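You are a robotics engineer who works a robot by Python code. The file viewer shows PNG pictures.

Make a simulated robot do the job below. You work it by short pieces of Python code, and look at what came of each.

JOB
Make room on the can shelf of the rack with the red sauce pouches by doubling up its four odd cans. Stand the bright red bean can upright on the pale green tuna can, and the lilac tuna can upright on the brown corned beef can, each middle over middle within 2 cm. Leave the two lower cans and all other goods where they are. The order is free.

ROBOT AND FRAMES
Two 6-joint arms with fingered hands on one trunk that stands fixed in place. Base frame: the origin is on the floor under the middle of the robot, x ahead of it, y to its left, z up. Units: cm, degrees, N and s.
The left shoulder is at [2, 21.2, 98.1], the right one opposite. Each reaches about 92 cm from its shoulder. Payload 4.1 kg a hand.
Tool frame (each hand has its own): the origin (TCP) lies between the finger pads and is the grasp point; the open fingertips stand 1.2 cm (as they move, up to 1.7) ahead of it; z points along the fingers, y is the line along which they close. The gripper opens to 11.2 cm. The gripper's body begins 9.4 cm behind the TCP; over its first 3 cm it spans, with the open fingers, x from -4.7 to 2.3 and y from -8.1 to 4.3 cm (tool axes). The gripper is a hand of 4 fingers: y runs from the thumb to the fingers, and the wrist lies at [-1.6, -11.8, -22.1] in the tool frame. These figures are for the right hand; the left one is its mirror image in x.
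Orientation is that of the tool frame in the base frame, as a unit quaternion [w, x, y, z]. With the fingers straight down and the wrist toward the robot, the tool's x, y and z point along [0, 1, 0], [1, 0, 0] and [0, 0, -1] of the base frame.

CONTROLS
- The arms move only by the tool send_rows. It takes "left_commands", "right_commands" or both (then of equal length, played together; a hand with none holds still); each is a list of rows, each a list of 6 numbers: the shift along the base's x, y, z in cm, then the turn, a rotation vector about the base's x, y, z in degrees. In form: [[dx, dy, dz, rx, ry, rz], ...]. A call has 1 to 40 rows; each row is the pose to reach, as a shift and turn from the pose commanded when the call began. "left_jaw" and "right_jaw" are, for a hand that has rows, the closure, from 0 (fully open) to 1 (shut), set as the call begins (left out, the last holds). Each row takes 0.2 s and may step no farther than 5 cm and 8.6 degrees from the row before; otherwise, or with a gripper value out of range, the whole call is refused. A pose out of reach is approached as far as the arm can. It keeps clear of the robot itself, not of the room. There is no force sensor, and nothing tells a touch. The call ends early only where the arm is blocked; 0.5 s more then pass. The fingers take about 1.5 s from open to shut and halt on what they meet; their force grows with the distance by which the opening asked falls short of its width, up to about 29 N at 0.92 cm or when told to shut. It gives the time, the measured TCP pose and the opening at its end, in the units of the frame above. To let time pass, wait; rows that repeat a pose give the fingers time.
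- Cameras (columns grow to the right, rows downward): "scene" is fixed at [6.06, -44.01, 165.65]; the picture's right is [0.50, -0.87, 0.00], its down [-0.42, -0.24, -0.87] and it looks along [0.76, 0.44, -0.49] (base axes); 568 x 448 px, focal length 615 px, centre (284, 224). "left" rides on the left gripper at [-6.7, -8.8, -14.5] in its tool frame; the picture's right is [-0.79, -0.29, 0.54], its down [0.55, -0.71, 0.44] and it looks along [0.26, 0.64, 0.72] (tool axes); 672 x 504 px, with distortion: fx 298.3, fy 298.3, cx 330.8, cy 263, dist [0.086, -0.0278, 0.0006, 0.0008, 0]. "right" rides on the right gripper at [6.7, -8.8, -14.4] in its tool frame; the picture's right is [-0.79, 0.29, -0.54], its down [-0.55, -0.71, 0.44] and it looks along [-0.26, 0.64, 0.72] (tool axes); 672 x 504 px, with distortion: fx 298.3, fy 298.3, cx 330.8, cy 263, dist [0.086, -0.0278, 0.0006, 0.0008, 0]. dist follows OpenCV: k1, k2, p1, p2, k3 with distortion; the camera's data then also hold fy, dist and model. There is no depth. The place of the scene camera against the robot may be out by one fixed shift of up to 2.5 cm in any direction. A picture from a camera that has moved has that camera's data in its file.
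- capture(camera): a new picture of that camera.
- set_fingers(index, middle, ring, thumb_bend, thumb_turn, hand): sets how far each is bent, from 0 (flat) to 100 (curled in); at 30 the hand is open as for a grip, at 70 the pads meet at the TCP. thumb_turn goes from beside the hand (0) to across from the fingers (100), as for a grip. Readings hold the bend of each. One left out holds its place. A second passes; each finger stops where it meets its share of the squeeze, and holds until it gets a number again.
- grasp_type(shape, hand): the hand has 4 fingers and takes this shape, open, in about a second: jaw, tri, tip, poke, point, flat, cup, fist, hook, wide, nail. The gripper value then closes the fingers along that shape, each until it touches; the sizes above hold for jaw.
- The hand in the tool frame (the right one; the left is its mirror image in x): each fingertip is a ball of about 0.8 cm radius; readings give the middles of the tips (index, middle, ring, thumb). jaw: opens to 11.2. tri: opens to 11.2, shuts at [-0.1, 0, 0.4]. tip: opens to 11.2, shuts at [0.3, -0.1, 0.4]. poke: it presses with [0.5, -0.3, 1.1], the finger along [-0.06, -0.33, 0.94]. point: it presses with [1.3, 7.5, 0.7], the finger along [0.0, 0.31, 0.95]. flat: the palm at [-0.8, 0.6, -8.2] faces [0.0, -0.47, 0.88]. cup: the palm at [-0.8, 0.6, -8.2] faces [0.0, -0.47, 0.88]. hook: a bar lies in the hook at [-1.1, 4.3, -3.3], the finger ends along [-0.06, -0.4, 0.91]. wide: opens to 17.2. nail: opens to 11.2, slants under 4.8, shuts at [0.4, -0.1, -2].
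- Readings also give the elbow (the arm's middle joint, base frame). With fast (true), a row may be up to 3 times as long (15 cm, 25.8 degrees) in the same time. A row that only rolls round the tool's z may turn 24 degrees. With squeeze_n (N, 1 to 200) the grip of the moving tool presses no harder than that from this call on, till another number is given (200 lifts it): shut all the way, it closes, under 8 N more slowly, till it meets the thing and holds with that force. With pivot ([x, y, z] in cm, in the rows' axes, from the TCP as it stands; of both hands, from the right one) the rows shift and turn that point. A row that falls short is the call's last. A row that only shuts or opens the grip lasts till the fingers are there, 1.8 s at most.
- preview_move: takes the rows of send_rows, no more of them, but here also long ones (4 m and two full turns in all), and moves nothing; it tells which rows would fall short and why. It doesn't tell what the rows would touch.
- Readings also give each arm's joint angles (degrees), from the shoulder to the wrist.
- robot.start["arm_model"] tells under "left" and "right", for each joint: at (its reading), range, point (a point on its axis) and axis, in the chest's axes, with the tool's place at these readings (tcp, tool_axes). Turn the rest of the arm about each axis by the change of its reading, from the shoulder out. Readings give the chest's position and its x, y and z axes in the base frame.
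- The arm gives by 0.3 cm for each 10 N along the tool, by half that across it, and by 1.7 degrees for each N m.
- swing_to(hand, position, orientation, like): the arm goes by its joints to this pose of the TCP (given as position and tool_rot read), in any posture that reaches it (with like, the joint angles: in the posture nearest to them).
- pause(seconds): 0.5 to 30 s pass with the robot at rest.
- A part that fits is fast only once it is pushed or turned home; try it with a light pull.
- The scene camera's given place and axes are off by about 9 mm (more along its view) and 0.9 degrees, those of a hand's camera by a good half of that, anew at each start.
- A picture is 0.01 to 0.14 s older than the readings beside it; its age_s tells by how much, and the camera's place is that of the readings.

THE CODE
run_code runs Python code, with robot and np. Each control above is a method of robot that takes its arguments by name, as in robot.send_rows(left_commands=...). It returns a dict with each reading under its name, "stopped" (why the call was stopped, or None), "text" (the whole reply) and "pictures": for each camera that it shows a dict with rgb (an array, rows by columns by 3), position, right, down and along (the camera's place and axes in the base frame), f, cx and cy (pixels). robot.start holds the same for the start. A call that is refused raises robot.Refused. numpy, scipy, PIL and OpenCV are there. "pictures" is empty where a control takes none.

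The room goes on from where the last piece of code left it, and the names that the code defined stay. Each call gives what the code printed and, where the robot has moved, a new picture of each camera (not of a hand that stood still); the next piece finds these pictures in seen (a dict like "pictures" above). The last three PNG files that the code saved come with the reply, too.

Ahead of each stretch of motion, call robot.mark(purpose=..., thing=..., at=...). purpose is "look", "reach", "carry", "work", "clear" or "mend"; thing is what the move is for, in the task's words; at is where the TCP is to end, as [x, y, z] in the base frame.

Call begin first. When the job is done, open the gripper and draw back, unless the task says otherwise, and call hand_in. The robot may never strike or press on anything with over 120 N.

Request:
begin()

```text
The code runs in /workdir/runs/start0.
t: 0.0
left_position: [30.41, 10.82, 128.78]
left_tool_rot: [0.0, 0.76, 0.65, 0.0]
left_finger_gap: 11.16
left_shape: jaw
left_bend: [30.0, 30.0, 30.0, 30.0, 97.0]
left_fingertips: [[-1.22, 6.23, 0.45], [1.16, 6.33, 0.39], [3.48, 6.38, 0.02], [0.08, -6.43, 0.25]]
left_joint angles: [-65.1, -2.3, 0.0, 87.2, -38.2, 89.3, 48.1]
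left_elbow: [2.8, 32.47, 133.55]
right_position: [33.48, -20.5, 128.78]
right_tool_rot: [0.0, 0.76, 0.651, 0.0]
right_finger_gap: 11.15
right_shape: jaw
right_bend: [30.0, 30.0, 30.0, 30.0, 97.0]
right_fingertips: [[1.15, 6.28, 0.44], [-1.15, 6.35, 0.44], [-3.4, 6.44, -0.03], [0.03, -6.4, 0.21]]
right_joint angles: [-53.7, -5.3, 0.0, 86.9, -43.9, 92.5, 51.5]
right_elbow: [2.12, -33.92, 133.21]
chest position: [0.1, -0.14, 97.95]
chest axes: [[1.0, 0.0, 0.0], [0.0, 1.0, 0.0], [0.0, 0.0, 1.0]]
at 0 s; pictures: scene, right, left
```

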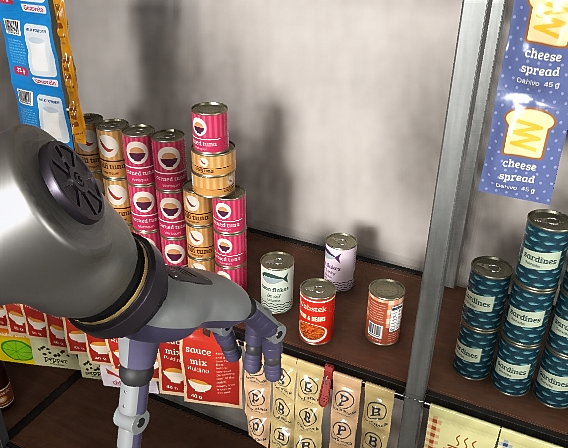

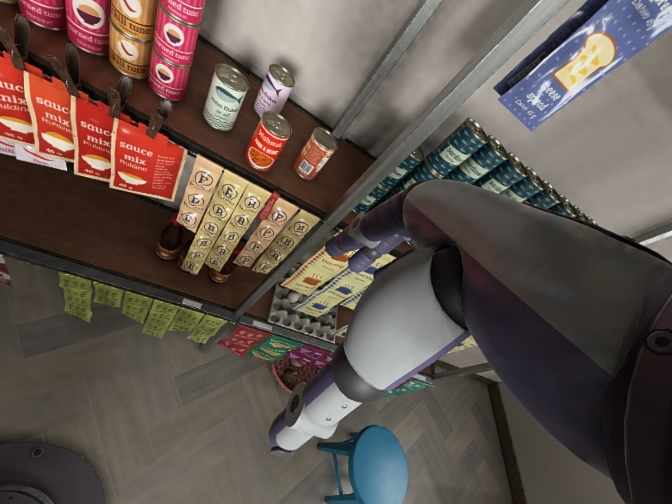

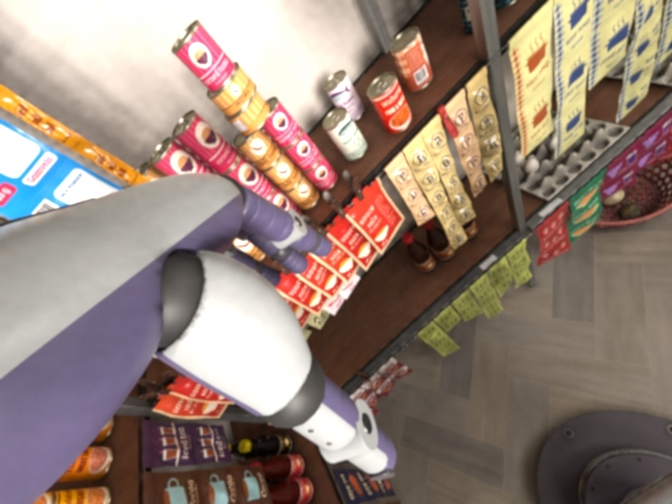

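```python
import numpy as np, cv2
from PIL import Image
S=robot.start
print(S.keys())
for k,p in S['pictures'].items():
    print(k,{a:(b if a!='rgb' else b.shape) for a,b in p.items()})
print(S['arm_model'])
def crop(p,box,s,name):
    im=Image.fromarray(p['rgb']).crop(box)
    im=im.resize((im.width*s,im.height*s),Image.BICUBIC); im.save(name)
P0=S['pictures']
crop(P0['scene'],(230,210,430,370),6,'a.png')
crop(P0['right'],(180,40,360,200),6,'b.png')
crop(P0['left'],(300,10,460,170),6,'c.png')
```

```text
dict_keys(['stopped', 'text', 't', 'left_position', 'left_tool_rot', 'left_finger_gap', 'left_shape', 'left_bend', 'left_fingertips', 'left_joint angles', 'left_elbow', 'right_position', 'right_tool_rot', 'right_finger_gap', 'right_shape', 'right_bend', 'right_fingertips', 'right_joint angles', 'right_elbow', 'chest position', 'chest axes', 'pictures', 'arm_model'])
scene {'position': array([  6.06, -44.01, 165.65]), 'right': array([ 0.5009, -0.8655,  0.    ]), 'down': array([-0.423 , -0.2448, -0.8724]), 'along': array([ 0.7551,  0.437 , -0.4887]), 'f': 615.4, 'cx': 284.0, 'cy': 224.0, 'age_s': 0.015, 'rgb': (448, 568, 3)}
right {'position': array([ 25.75, -12.51, 143.3 ]), 'right': array([ 0.1622, -0.827 ,  0.5382]), 'down': array([-0.7871, -0.4374, -0.4349]), 'along': array([ 0.5951, -0.3532, -0.7219]), 'f': 298.3, 'cx': 330.8, 'cy': 263.0, 'fy': 298.3, 'dist': array([ 0.086 , -0.0278,  0.0006,  0.0008,  0.    ]), 'model': 'radial', 'age_s': 0.04, 'rgb': (504, 672, 3)}
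left {'position': array([ 20.53,   5.4 , 143.31]), 'right': array([-0.4057, -0.7379, -0.5395]), 'down': array([-0.6155,  0.6569, -0.4355]), 'along': array([ 0.6757,  0.1555, -0.7206]), 'f': 298.3, 'cx': 330.8, 'cy': 263.0, 'fy': 298.3, 'dist': array([ 0.086 , -0.0278,  0.0006,  0.0008,  0.    ]), 'model': 'radial', 'age_s': 0.029, 'rgb': (504, 672, 3)}
{'left': {'at': [-65.15, -2.28, 0.0, 87.21, -38.16, 89.32, 48.07], 'range': [[-129.0, 129.0], [-84.0, 118.0], [0.0, 0.0], [2.0, 147.0], [-164.0, 164.0], [-115.0, 115.0], [-172.0, 172.0]], 'point': [[2.0, 15.66, -15.14], [2.0, 21.19, 0.0], [1.81, 25.4, 10.34], [2.9, 32.16, 35.74], [6.53, 26.32, 42.57], [18.84, 14.24, 52.88], [23.01, 13.58, 47.29]], 'axis': [[0.0, 0.3429, 0.9394], [0.9074, 0.3948, -0.1441], [0.0, 0.0, 0.0], [0.9074, 0.3948, -0.1441], [-0.4186, 0.8188, -0.3929], [0.6905, 0.568, 0.4479], [-0.5948, 0.0935, 0.7985]], 'slides': [False, False, False, False, False, False, False], 'tcp': [30.27, 10.77, 30.74], 'tool_axes': [[0.1553, 0.9879, 0.0], [0.9879, -0.1553, 0.0003], [0.0003, -0.0001, -1.0]]}, 'right': {'at': [-53.71, -5.26, 0.0, 86.93, -43.89, 92.53, 51.47], 'range': [[-129.0, 129.0], [-84.0, 118.0], [0.0, 0.0], [2.0, 147.0], [-164.0, 164.0], [-115.0, 115.0], [-172.0, 172.0]], 'point': [[2.0, -15.66, -15.14], [2.0, -21.19, 0.0], [1.39, -25.78, 10.16], [2.12, -33.86, 35.19], [7.07, -29.21, 42.1], [21.52, -20.31, 52.86], [25.67, -20.95, 47.27]], 'axis': [[0.0, 0.3429, -0.9394], [-0.8061, 0.556, 0.2029], [0.0, 0.0, 0.0], [-0.8061, 0.556, 0.2029], [0.5856, 0.6995, 0.4096], [-0.5215, 0.712, -0.4703], [0.5941, -0.0927, -0.799]], 'slides': [False, False, False, False, False, False, False], 'tcp': [33.43, -20.49, 30.72], 'tool_axes': [[0.1543, 0.988, 0.0001], [0.988, -0.1542, -0.0006], [-0.0006, 0.0002, -1.0]]}}
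at 0 s; pictures: a.png, b.png, c.png
```

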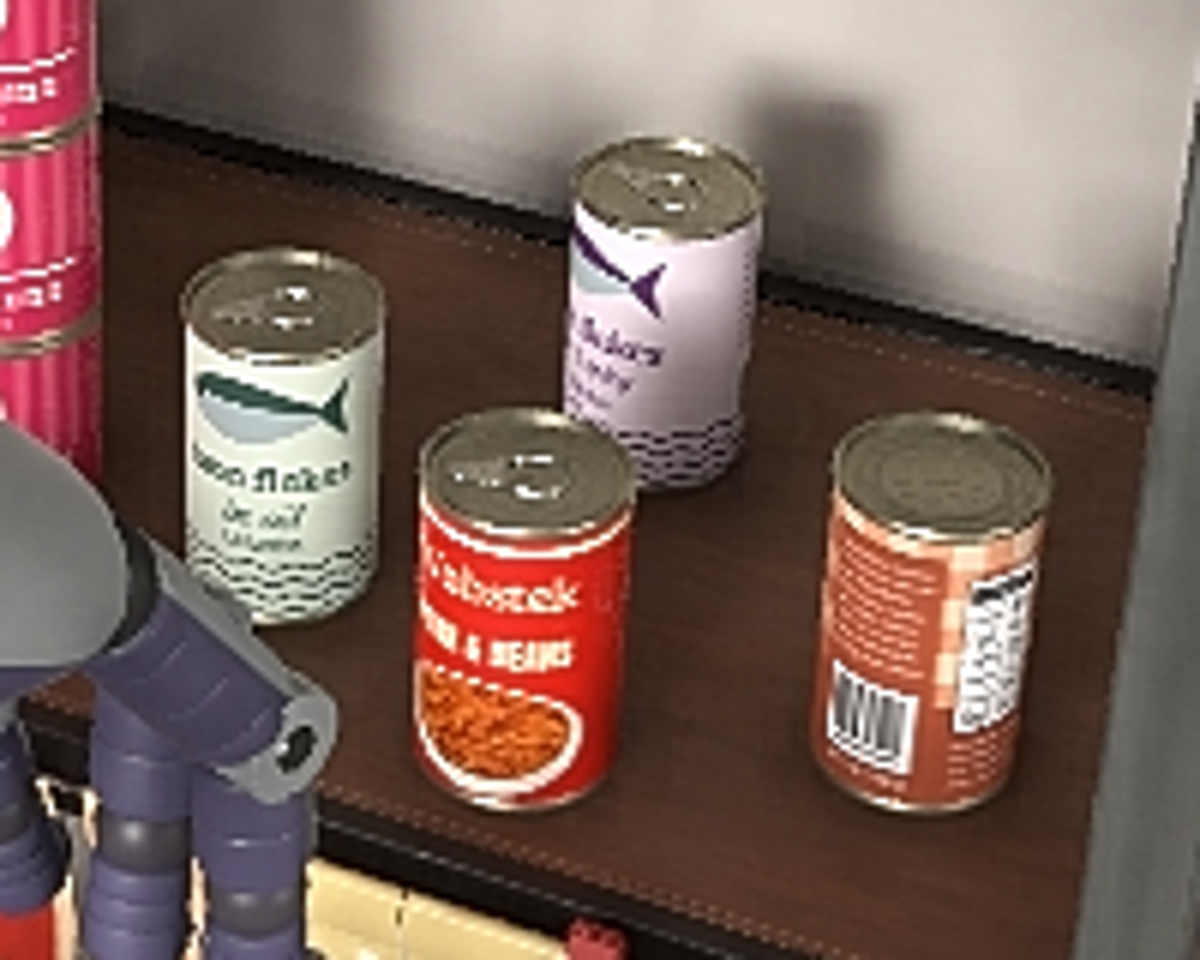

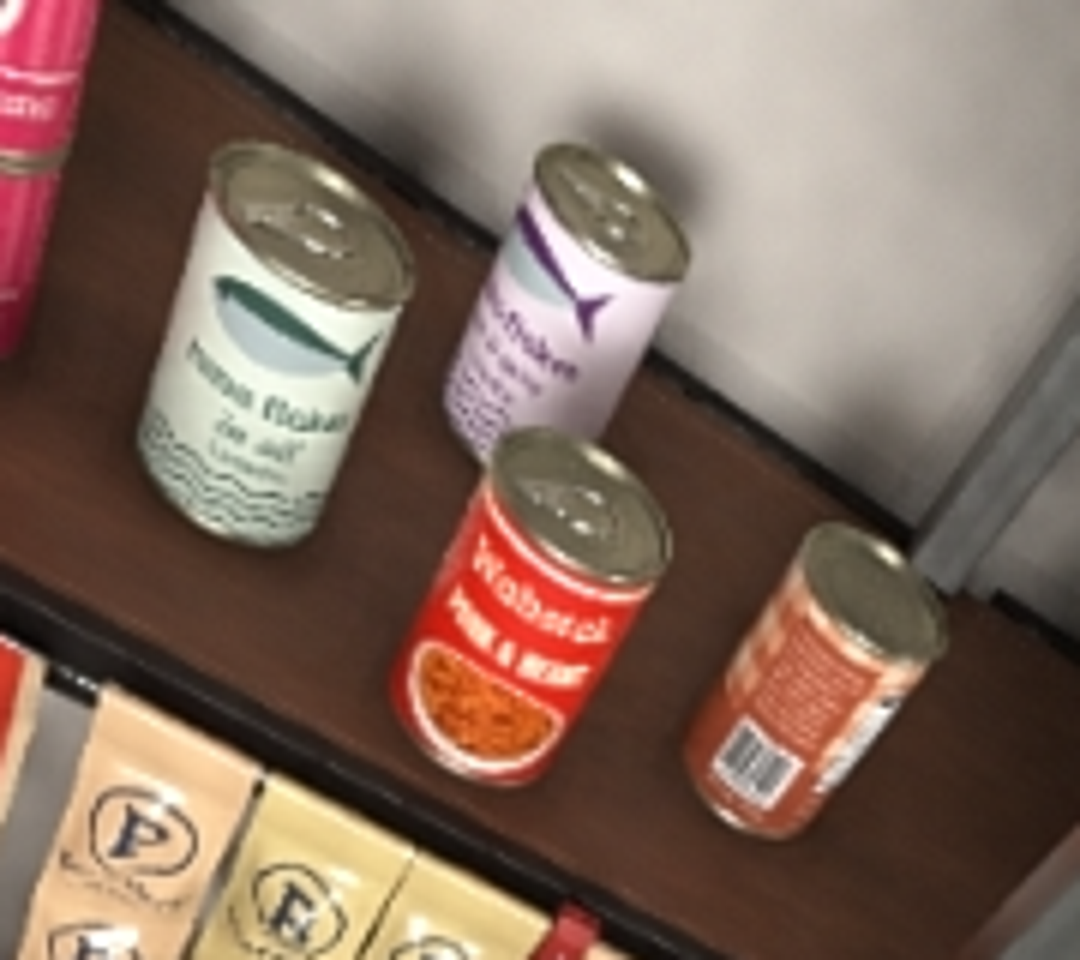

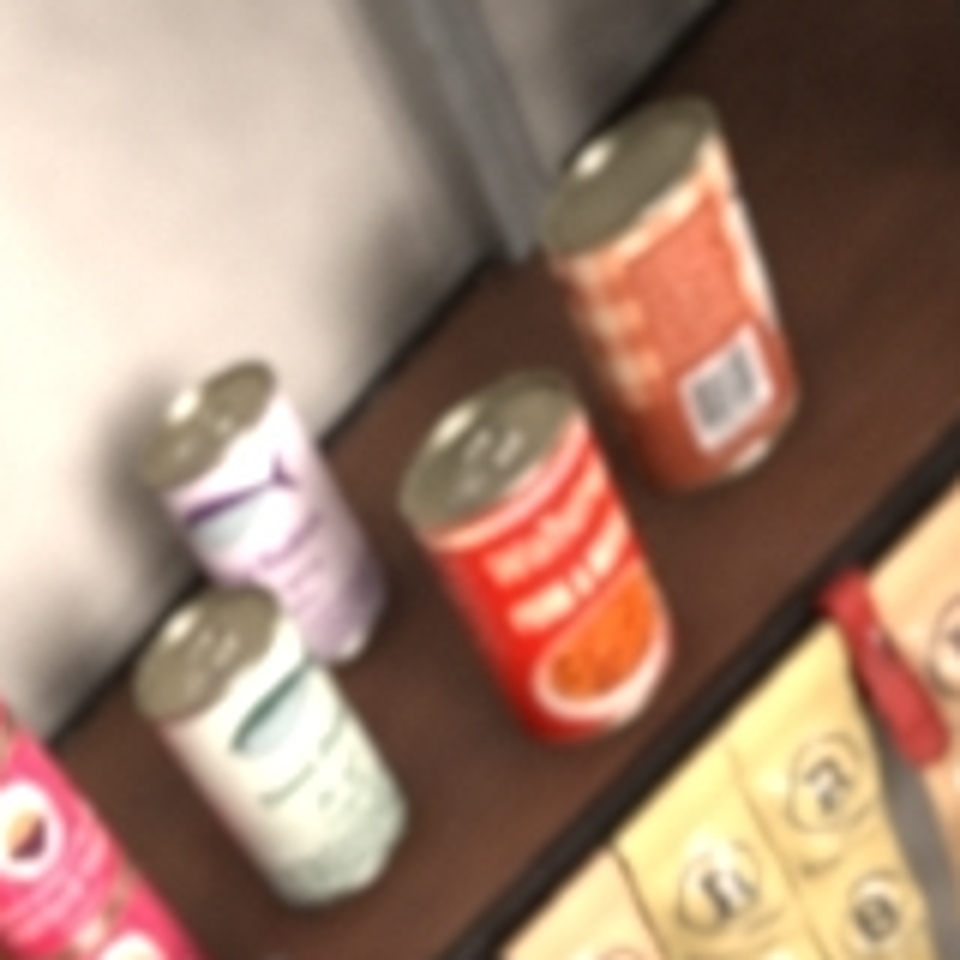

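```python
from scipy.optimize import least_squares
from scipy.spatial.transform import Rotation as Rot
def K(p): return np.array([[p['f'],0,p['cx']],[0,p.get('fy',p['f']),p['cy']],[0,0,1.]])
def RM(p): return np.array([p['right'],p['down'],p['along']])
def ray(p,uv):
    d=np.array(p.get('dist',np.zeros(5)),float)
    x=cv2.undistortPoints(np.array([[uv]],float),K(p),d)[0,0]
    v=RM(p).T@np.array([x[0],x[1],1]); return np.array(p['position']),v/np.linalg.norm(v)
def proj(p,X):
    X=np.atleast_2d(np.array(X,float)); Xc=(X-p['position'])@RM(p).T
    d=np.array(p.get('dist',np.zeros(5)),float)
    return cv2.projectPoints(Xc,np.zeros(3),np.zeros(3),K(p),d)[0][:,0]
def tri(obs):
    A=np.zeros((3,3));b=np.zeros(3);rs=[]
    for p,uv in obs:
        o,v=ray(p,uv);M=np.eye(3)-np.outer(v,v);A+=M;b+=M@o;rs.append((o,M))
    X=np.linalg.solve(A,b); return X,[round(float(np.linalg.norm(M@(X-o))),2) for o,M in rs]
def onz(p,uv,z):
    o,v=ray(p,uv); return o+v*(z-o[2])/v[2]
def c2(u,box,s): return (box[0]+(u[0]+.5)/s-.5,box[1]+(u[1]+.5)/s-.5)
tops={'green':[(284,305),(311,225),(208,655)],'lilac':[(668,188),(611,213),(208,425)],'red':[(528,472),(578,506),(492,452)],'brown':[(942,477),(874,592),(632,178)]}
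bx=[(230,210),(180,40),(300,10)]
cams=[P0['scene'],P0['right'],P0['left']]
np.set_printoptions(precision=2,suppress=True)
for k,v in tops.items():
    ob=[(c,c2(u,b,6)) for c,u,b in zip(cams,v,bx)]
    print(k,tri(ob),tri(ob[1:]),tri(ob[:2]))
for k in P0: crop(P0[k],(0,0,P0[k]['rgb'].shape[1],P0[k]['rgb'].shape[0]),2,k+'.png')
```

```text
green (array([ 73.5 ,  -3.83, 114.55]), [0.69, 0.91, 0.23]) (array([ 74.3 ,  -3.96, 113.72]), [0.54, 0.54]) (array([ 72.73,  -4.17, 114.97]), [0.79, 0.79])
lilac (array([ 83.78,  -9.61, 114.47]), [0.64, 1.03, 0.38]) (array([ 83.85,  -9.73, 114.1 ]), [0.7, 0.7]) (array([ 83.75,  -9.64, 114.27]), [0.83, 0.83])
red (array([ 69.9 , -12.48, 114.7 ]), [0.66, 0.82, 0.16]) (array([ 69.8 , -12.56, 114.38]), [0.49, 0.49]) (array([ 69.76, -12.53, 114.71]), [0.74, 0.74])
brown (array([ 74.82, -20.85, 114.65]), [0.55, 0.78, 0.24]) (array([ 73.9 , -20.62, 114.86]), [0.49, 0.49]) (array([ 75.18, -20.8 , 114.27]), [0.65, 0.65])
at 0 s; pictures: scene.png, right.png, left.png
```

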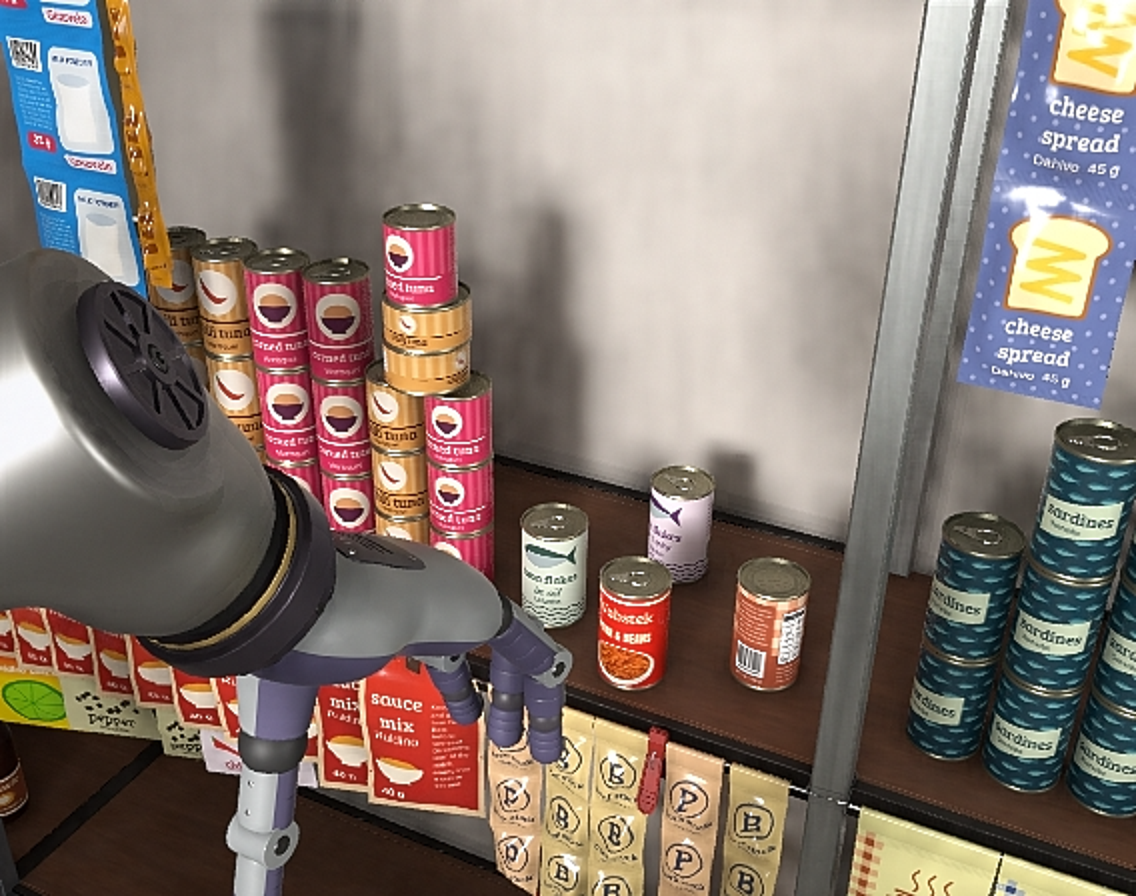

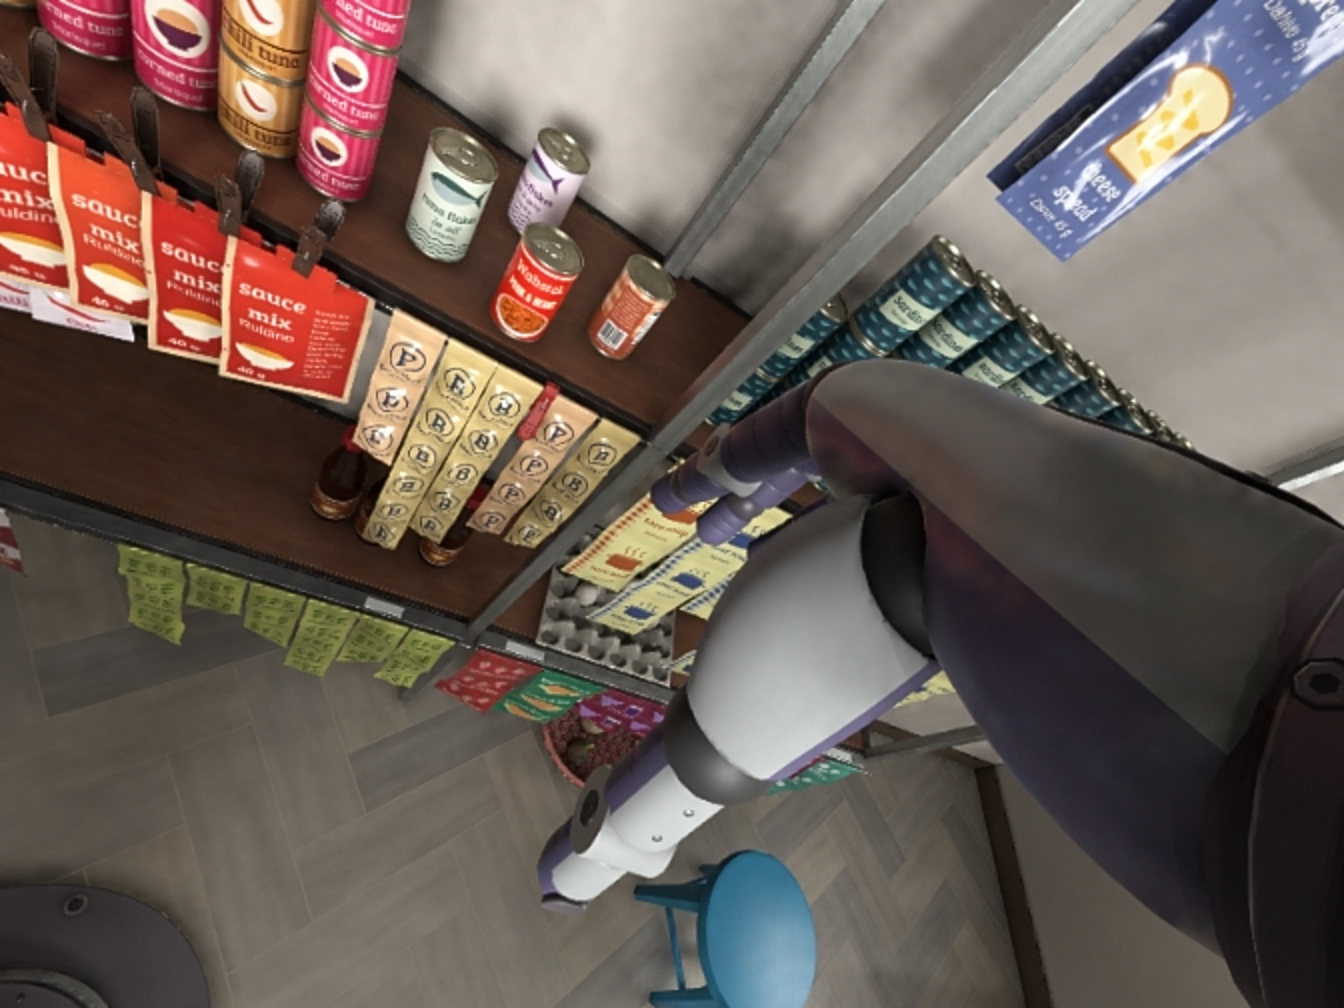

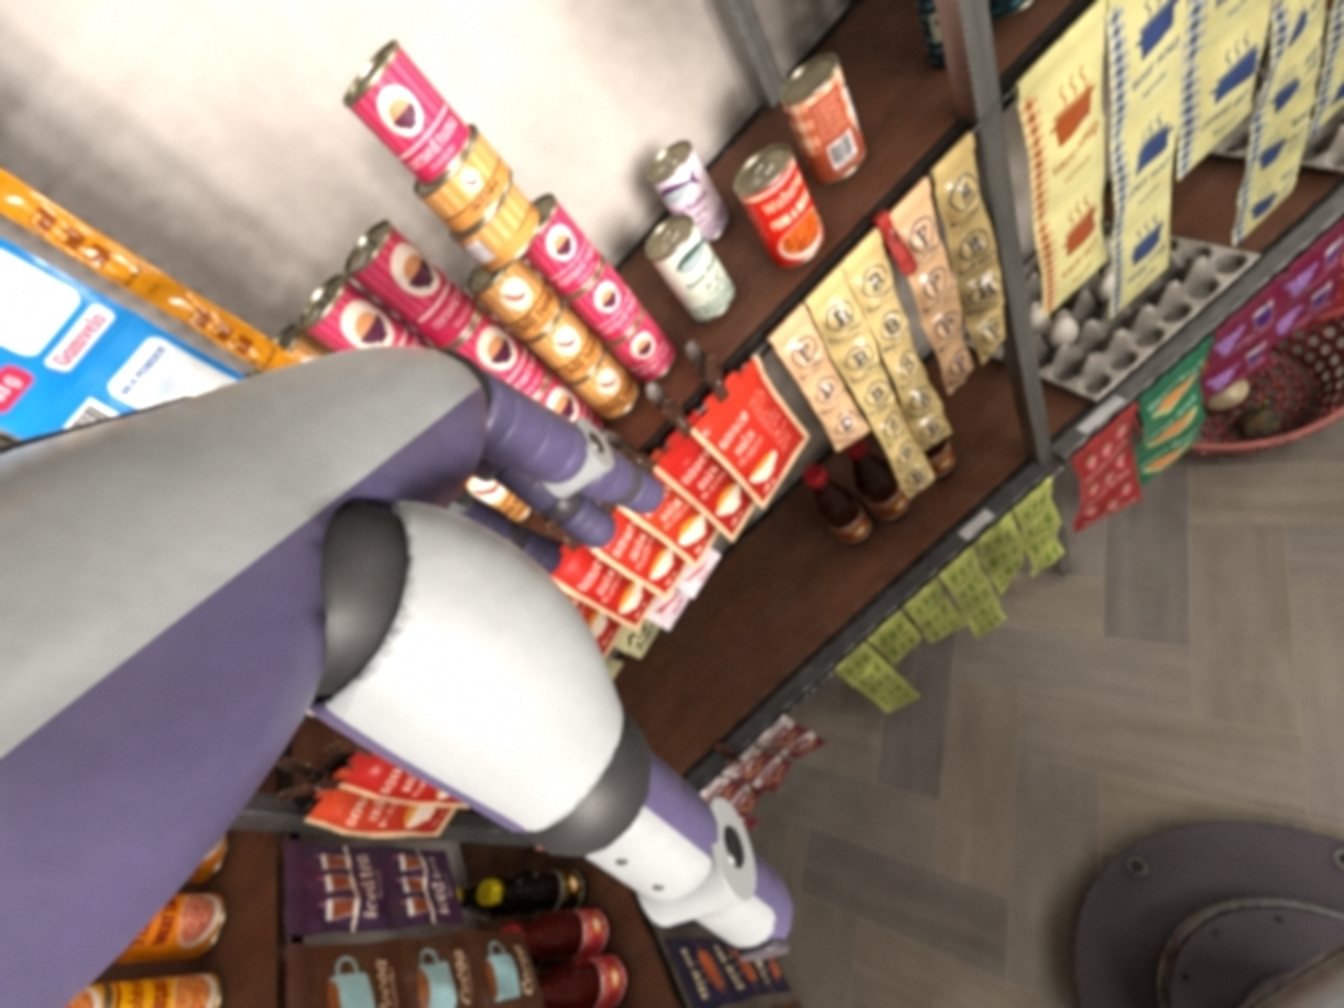

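```python
sc,ri,le=cams
def h(u): return ((u[0]+.5)/2-.5,(u[1]+.5)/2-.5)
pts={'towertop':[(420,214),None,(372,72)],
'pouchRB':[(486,817),(348,402),(808,437)],
'pouchLB':[(367,803),(219,374),(762,507)],
'cliptop':[(658,729),(553,385),(882,213)],
'clipbot':[(647,813),(526,438),(909,275)],
'cheeseL':[(958,381),(997,200),None],'cheeseR':[(1104,407),(1065,260),None],
'sachetTL':[None,(394,309),(768,334)],
'sachetTR':[(788,783),(641,438),(972,131)],
'pinklogo_top':[(447,421),None,(563,241)],
'pinklogo_mid':[(449,489),(346,68),(607,295)],
}
for k,v in pts.items():
    ob=[(c,h(u)) for c,u in zip(cams,v) if u]
    print(k,tri(ob))
def cyl(im,p,c,r,z0,z1,box,s,col=(0,255,0)):
    t=np.linspace(0,2*np.pi,60)
    for z in (z0,z1):
        u=proj(p,np.c_[c[0]+r*np.cos(t),c[1]+r*np.sin(t),np.full_like(t,z)])
        u=(u-box[:2]+.5)*s-.5
        cv2.polylines(im,[np.round(u*16).astype(np.int32)],True,col,1,cv2.LINE_AA,4)
def big(p,box,s): 
    im=Image.fromarray(p['rgb']).crop(box); return np.array(im.resize((im.width*s,im.height*s),Image.BICUBIC))
C={'green':(73.5,-3.83),'lilac':(83.78,-9.61),'red':(69.9,-12.48),'brown':(74.82,-20.85)}
boxes=[(230,210,430,370),(180,40,360,200),(300,10,460,170)]
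for p,b,n in zip(cams,boxes,'abc'):
    im=big(p,b,6)
    for k,c in C.items(): cyl(im,p,c,2.65,105.7,114.6,np.array(b),6)
    Image.fromarray(im).save(n+'.png')
```

```text
towertop (array([ 72.6 ,   6.35, 137.61]), [0.38, 0.38])
pouchRB (array([64.23, -2.83, 91.82]), [0.37, 0.6, 0.28])
pouchLB (array([60.3 ,  5.76, 92.58]), [0.34, 0.7, 0.38])
cliptop (array([ 63.83, -17.43, 107.78]), [0.52, 0.61, 0.1])
clipbot (array([ 62.63, -17.61, 101.34]), [0.33, 0.58, 0.3])
cheeseL (array([ 65.99, -32.95, 136.62]), [0.81, 0.81])
cheeseR (array([ 67.04, -39.99, 136.53]), [0.72, 0.72])
sachetTL (array([ 63.46,  -4.67, 106.38]), [0.54, 0.54])
sachetTR (array([ 64.49, -26.61, 106.94]), [0.41, 0.55, 0.14])
pinklogo_top (array([ 70.95,   3.89, 122.72]), [0.32, 0.32])
pinklogo_mid (array([ 70.69,   3.73, 116.48]), [0.8, 0.99, 0.2])
at 0 s; pictures: a.png, b.png, c.png
```

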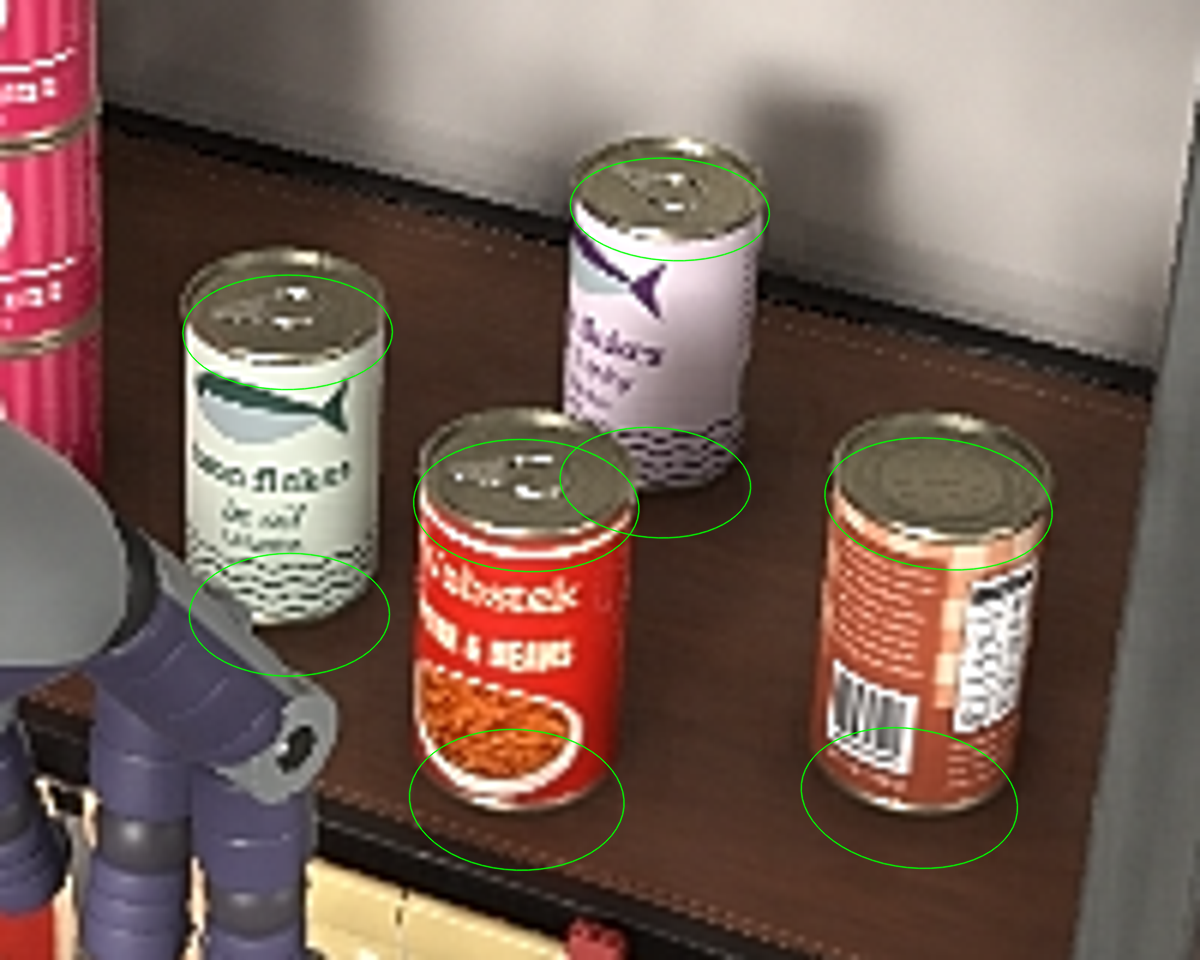

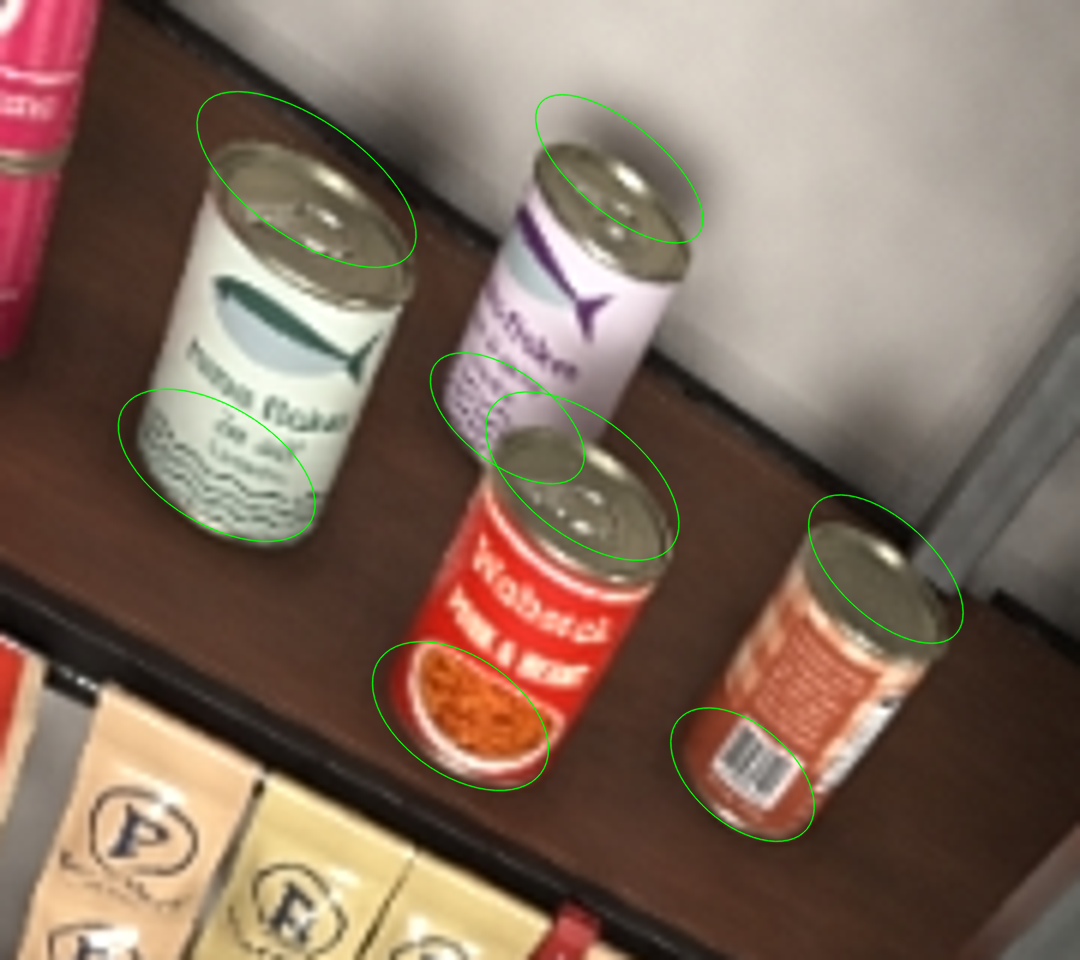

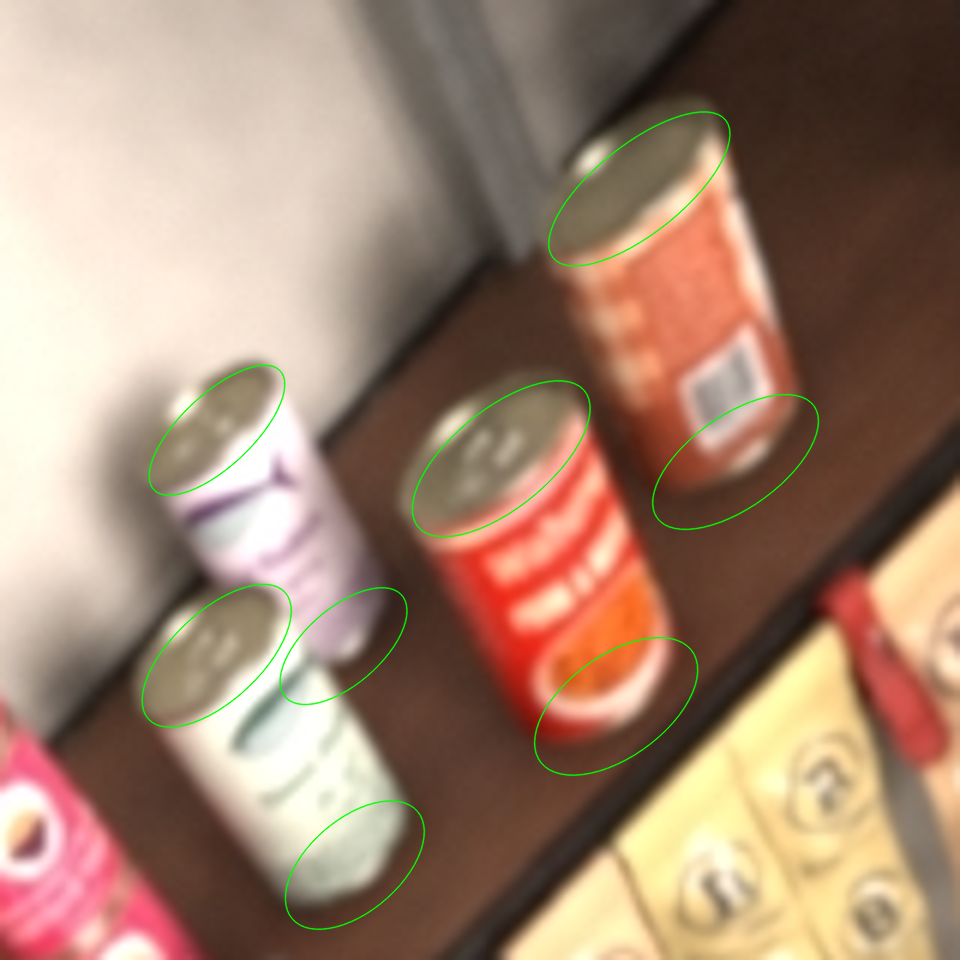

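```python
rim={0:{'green':([(182,305),(386,305),(284,248),(284,362)],[(284,624),(350,607)]),
'lilac':([(570,188),(767,190),(668,137),(668,240)],[(660,491),(720,476)]),
'red':([(420,470),(637,474),(528,408),(528,537)],[(518,811),(450,793),(585,793)]),
'brown':([(833,474),(1053,482),(942,412),(942,542)],[(918,814),(850,795),(985,797)])},
1:{'green':([(210,172),(255,142),(414,278),(365,309),(335,165),(270,268)],[(137,445),(265,547),(185,520)]),
'lilac':([(533,170),(565,143),(690,258),(657,282)],[(443,405),(470,457)]),
'red':([(490,465),(535,427),(671,548),(622,585)],[(391,690),(500,785),(430,762)]),
'brown':([(803,550),(835,523),(947,635),(912,661)],[(686,745),(770,839),(720,815)])},
2:{'green':([(135,690),(250,586),(160,722),(282,615)],[(310,906),(406,820),(365,885)]),
'lilac':([(142,468),(255,361),(275,385),(162,488)],[(340,660),(386,595)]),
'red':([(402,505),(545,372),(580,400),(430,532)],[(565,742),(672,645),(630,720)]),
'brown':([(542,228),(690,97),(720,125),(570,255)],[(690,490),(798,400),(760,465)])}}
names=['green','lilac','red','brown']
def corr(p,d):
    # d: shift and rotation (deg) in camera axes
    R=RM(p); q=dict(p); q['position']=np.array(p['position'])+R.T@d[:3]
    R2=Rot.from_rotvec(np.radians(d[3:])).as_matrix().T@R
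    q['right'],q['down'],q['along']=R2; return q
tt=np.linspace(0,2*np.pi,181)
def dcirc(p,c,r,z,uvs):
    u=proj(p,np.c_[c[0]+r*np.cos(tt),c[1]+r*np.sin(tt),np.full_like(tt,z)])
    a=u[:-1];b=u[1:]-a; out=[]
    for w in uvs:
        s=np.clip(((w-a)*b).sum(1)/(b*b).sum(1),0,1); dv=w-a-s[:,None]*b
        i=np.argmin((dv**2).sum(1)); out.append((b[i,0]*dv[i,1]-b[i,1]*dv[i,0])/np.linalg.norm(b[i]))
    return out
pk=list(pts)
def res(x):
    cs=[corr(c,x[6*i:6*i+6]) for i,c in enumerate(cams)]
    r=list(x[:3]/1.3)+list(x[3:6]/.55)+list(x[6:9]/.33)+list(x[9:12]/.33)+list(x[12:15]/.33)+list(x[15:18]/.33)
    zs=x[18]
    for j,n in enumerate(names):
        cx,cy,rr,hh=x[19+4*j:23+4*j]
        for i in range(3):
            T,B=rim[i][n]; w=[.35,.35,.6][i]
            r+=[e/w for e in dcirc(cs[i],(cx,cy),rr,zs+hh,np.array([c2(u,bx[i],6) for u in T]))]
            r+=[e/w for e in dcirc(cs[i],(cx,cy),rr,zs,np.array([c2(u,bx[i],6) for u in B]))]
    for j,k in enumerate(pk):
        X=x[35+3*j:38+3*j]
        for i in range(3):
            if pts[k][i]: r+=list((proj(cs[i],X)[0]-h(pts[k][i]))/1.0)
    return np.array(r)
x0=np.r_[np.zeros(18),106.5,np.ravel([[*C[n],2.55,8] for n in names]),np.ravel([tri([(c,h(u)) for c,u in zip(cams,pts[k]) if u])[0] for k in pk])]
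s=least_squares(res,x0,loss='soft_l1'); x=s.x
sd=np.sqrt(np.diag(np.linalg.inv(s.jac.T@s.jac)))
print(s.cost,len(s.fun)); print(x[:18].reshape(3,6)); print(x[18],sd[18]); print(x[19:35].reshape(4,4)); print(sd[19:35].reshape(4,4))
for j,k in enumerate(pk): print(k,x[35+3*j:38+3*j])
cs=[corr(c,x[6*i:6*i+6]) for i,c in enumerate(cams)]; X0=x.copy()
for p,b,n in zip(cs,boxes,'abc'):
    im=big(p,b,6)
    for j in range(4):
        c=x[19+4*j:23+4*j]; cyl(im,p,c,c[2],x[18],x[18]+c[3],np.array(b),6)
    Image.fromarray(im).save(n+'.png')
```

```text
35.45795415931618 156
[[ 0.56  0.94 -0.17 -0.2   0.11 -0.45]
 [ 0.06 -0.01 -0.75  0.02  0.01  0.  ]
 [ 0.06 -0.03  0.46 -0.71  0.13  0.15]]
104.56690583956342 1.3112895522131507
[[ 75.17  -3.65   2.67   8.36]
 [ 85.75  -9.6    2.68   8.24]
 [ 71.77 -12.56   2.65   8.34]
 [ 76.77 -21.23   2.65   8.38]]
[[1.55 0.37 0.07 0.23]
 [1.82 0.41 0.08 0.22]
 [1.46 0.4  0.07 0.23]
 [1.59 0.55 0.07 0.22]]
towertop [ 73.5    6.49 136.28]
pouchRB [66.27 -2.44 88.39]
pouchLB [62.22  6.67 89.  ]
cliptop [ 65.53 -17.78 105.59]
clipbot [ 64.35 -17.93  98.72]
cheeseL [ 66.34 -33.52 136.35]
cheeseR [ 67.3  -40.64 136.34]
sachetTL [ 64.03  -4.29 105.42]
sachetTR [ 66.15 -27.3  104.78]
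pinklogo_top [ 72.27   4.08 120.92]
pinklogo_mid [ 72.23   4.24 114.89]
at 0 s; pictures: a.png, b.png, c.png
```

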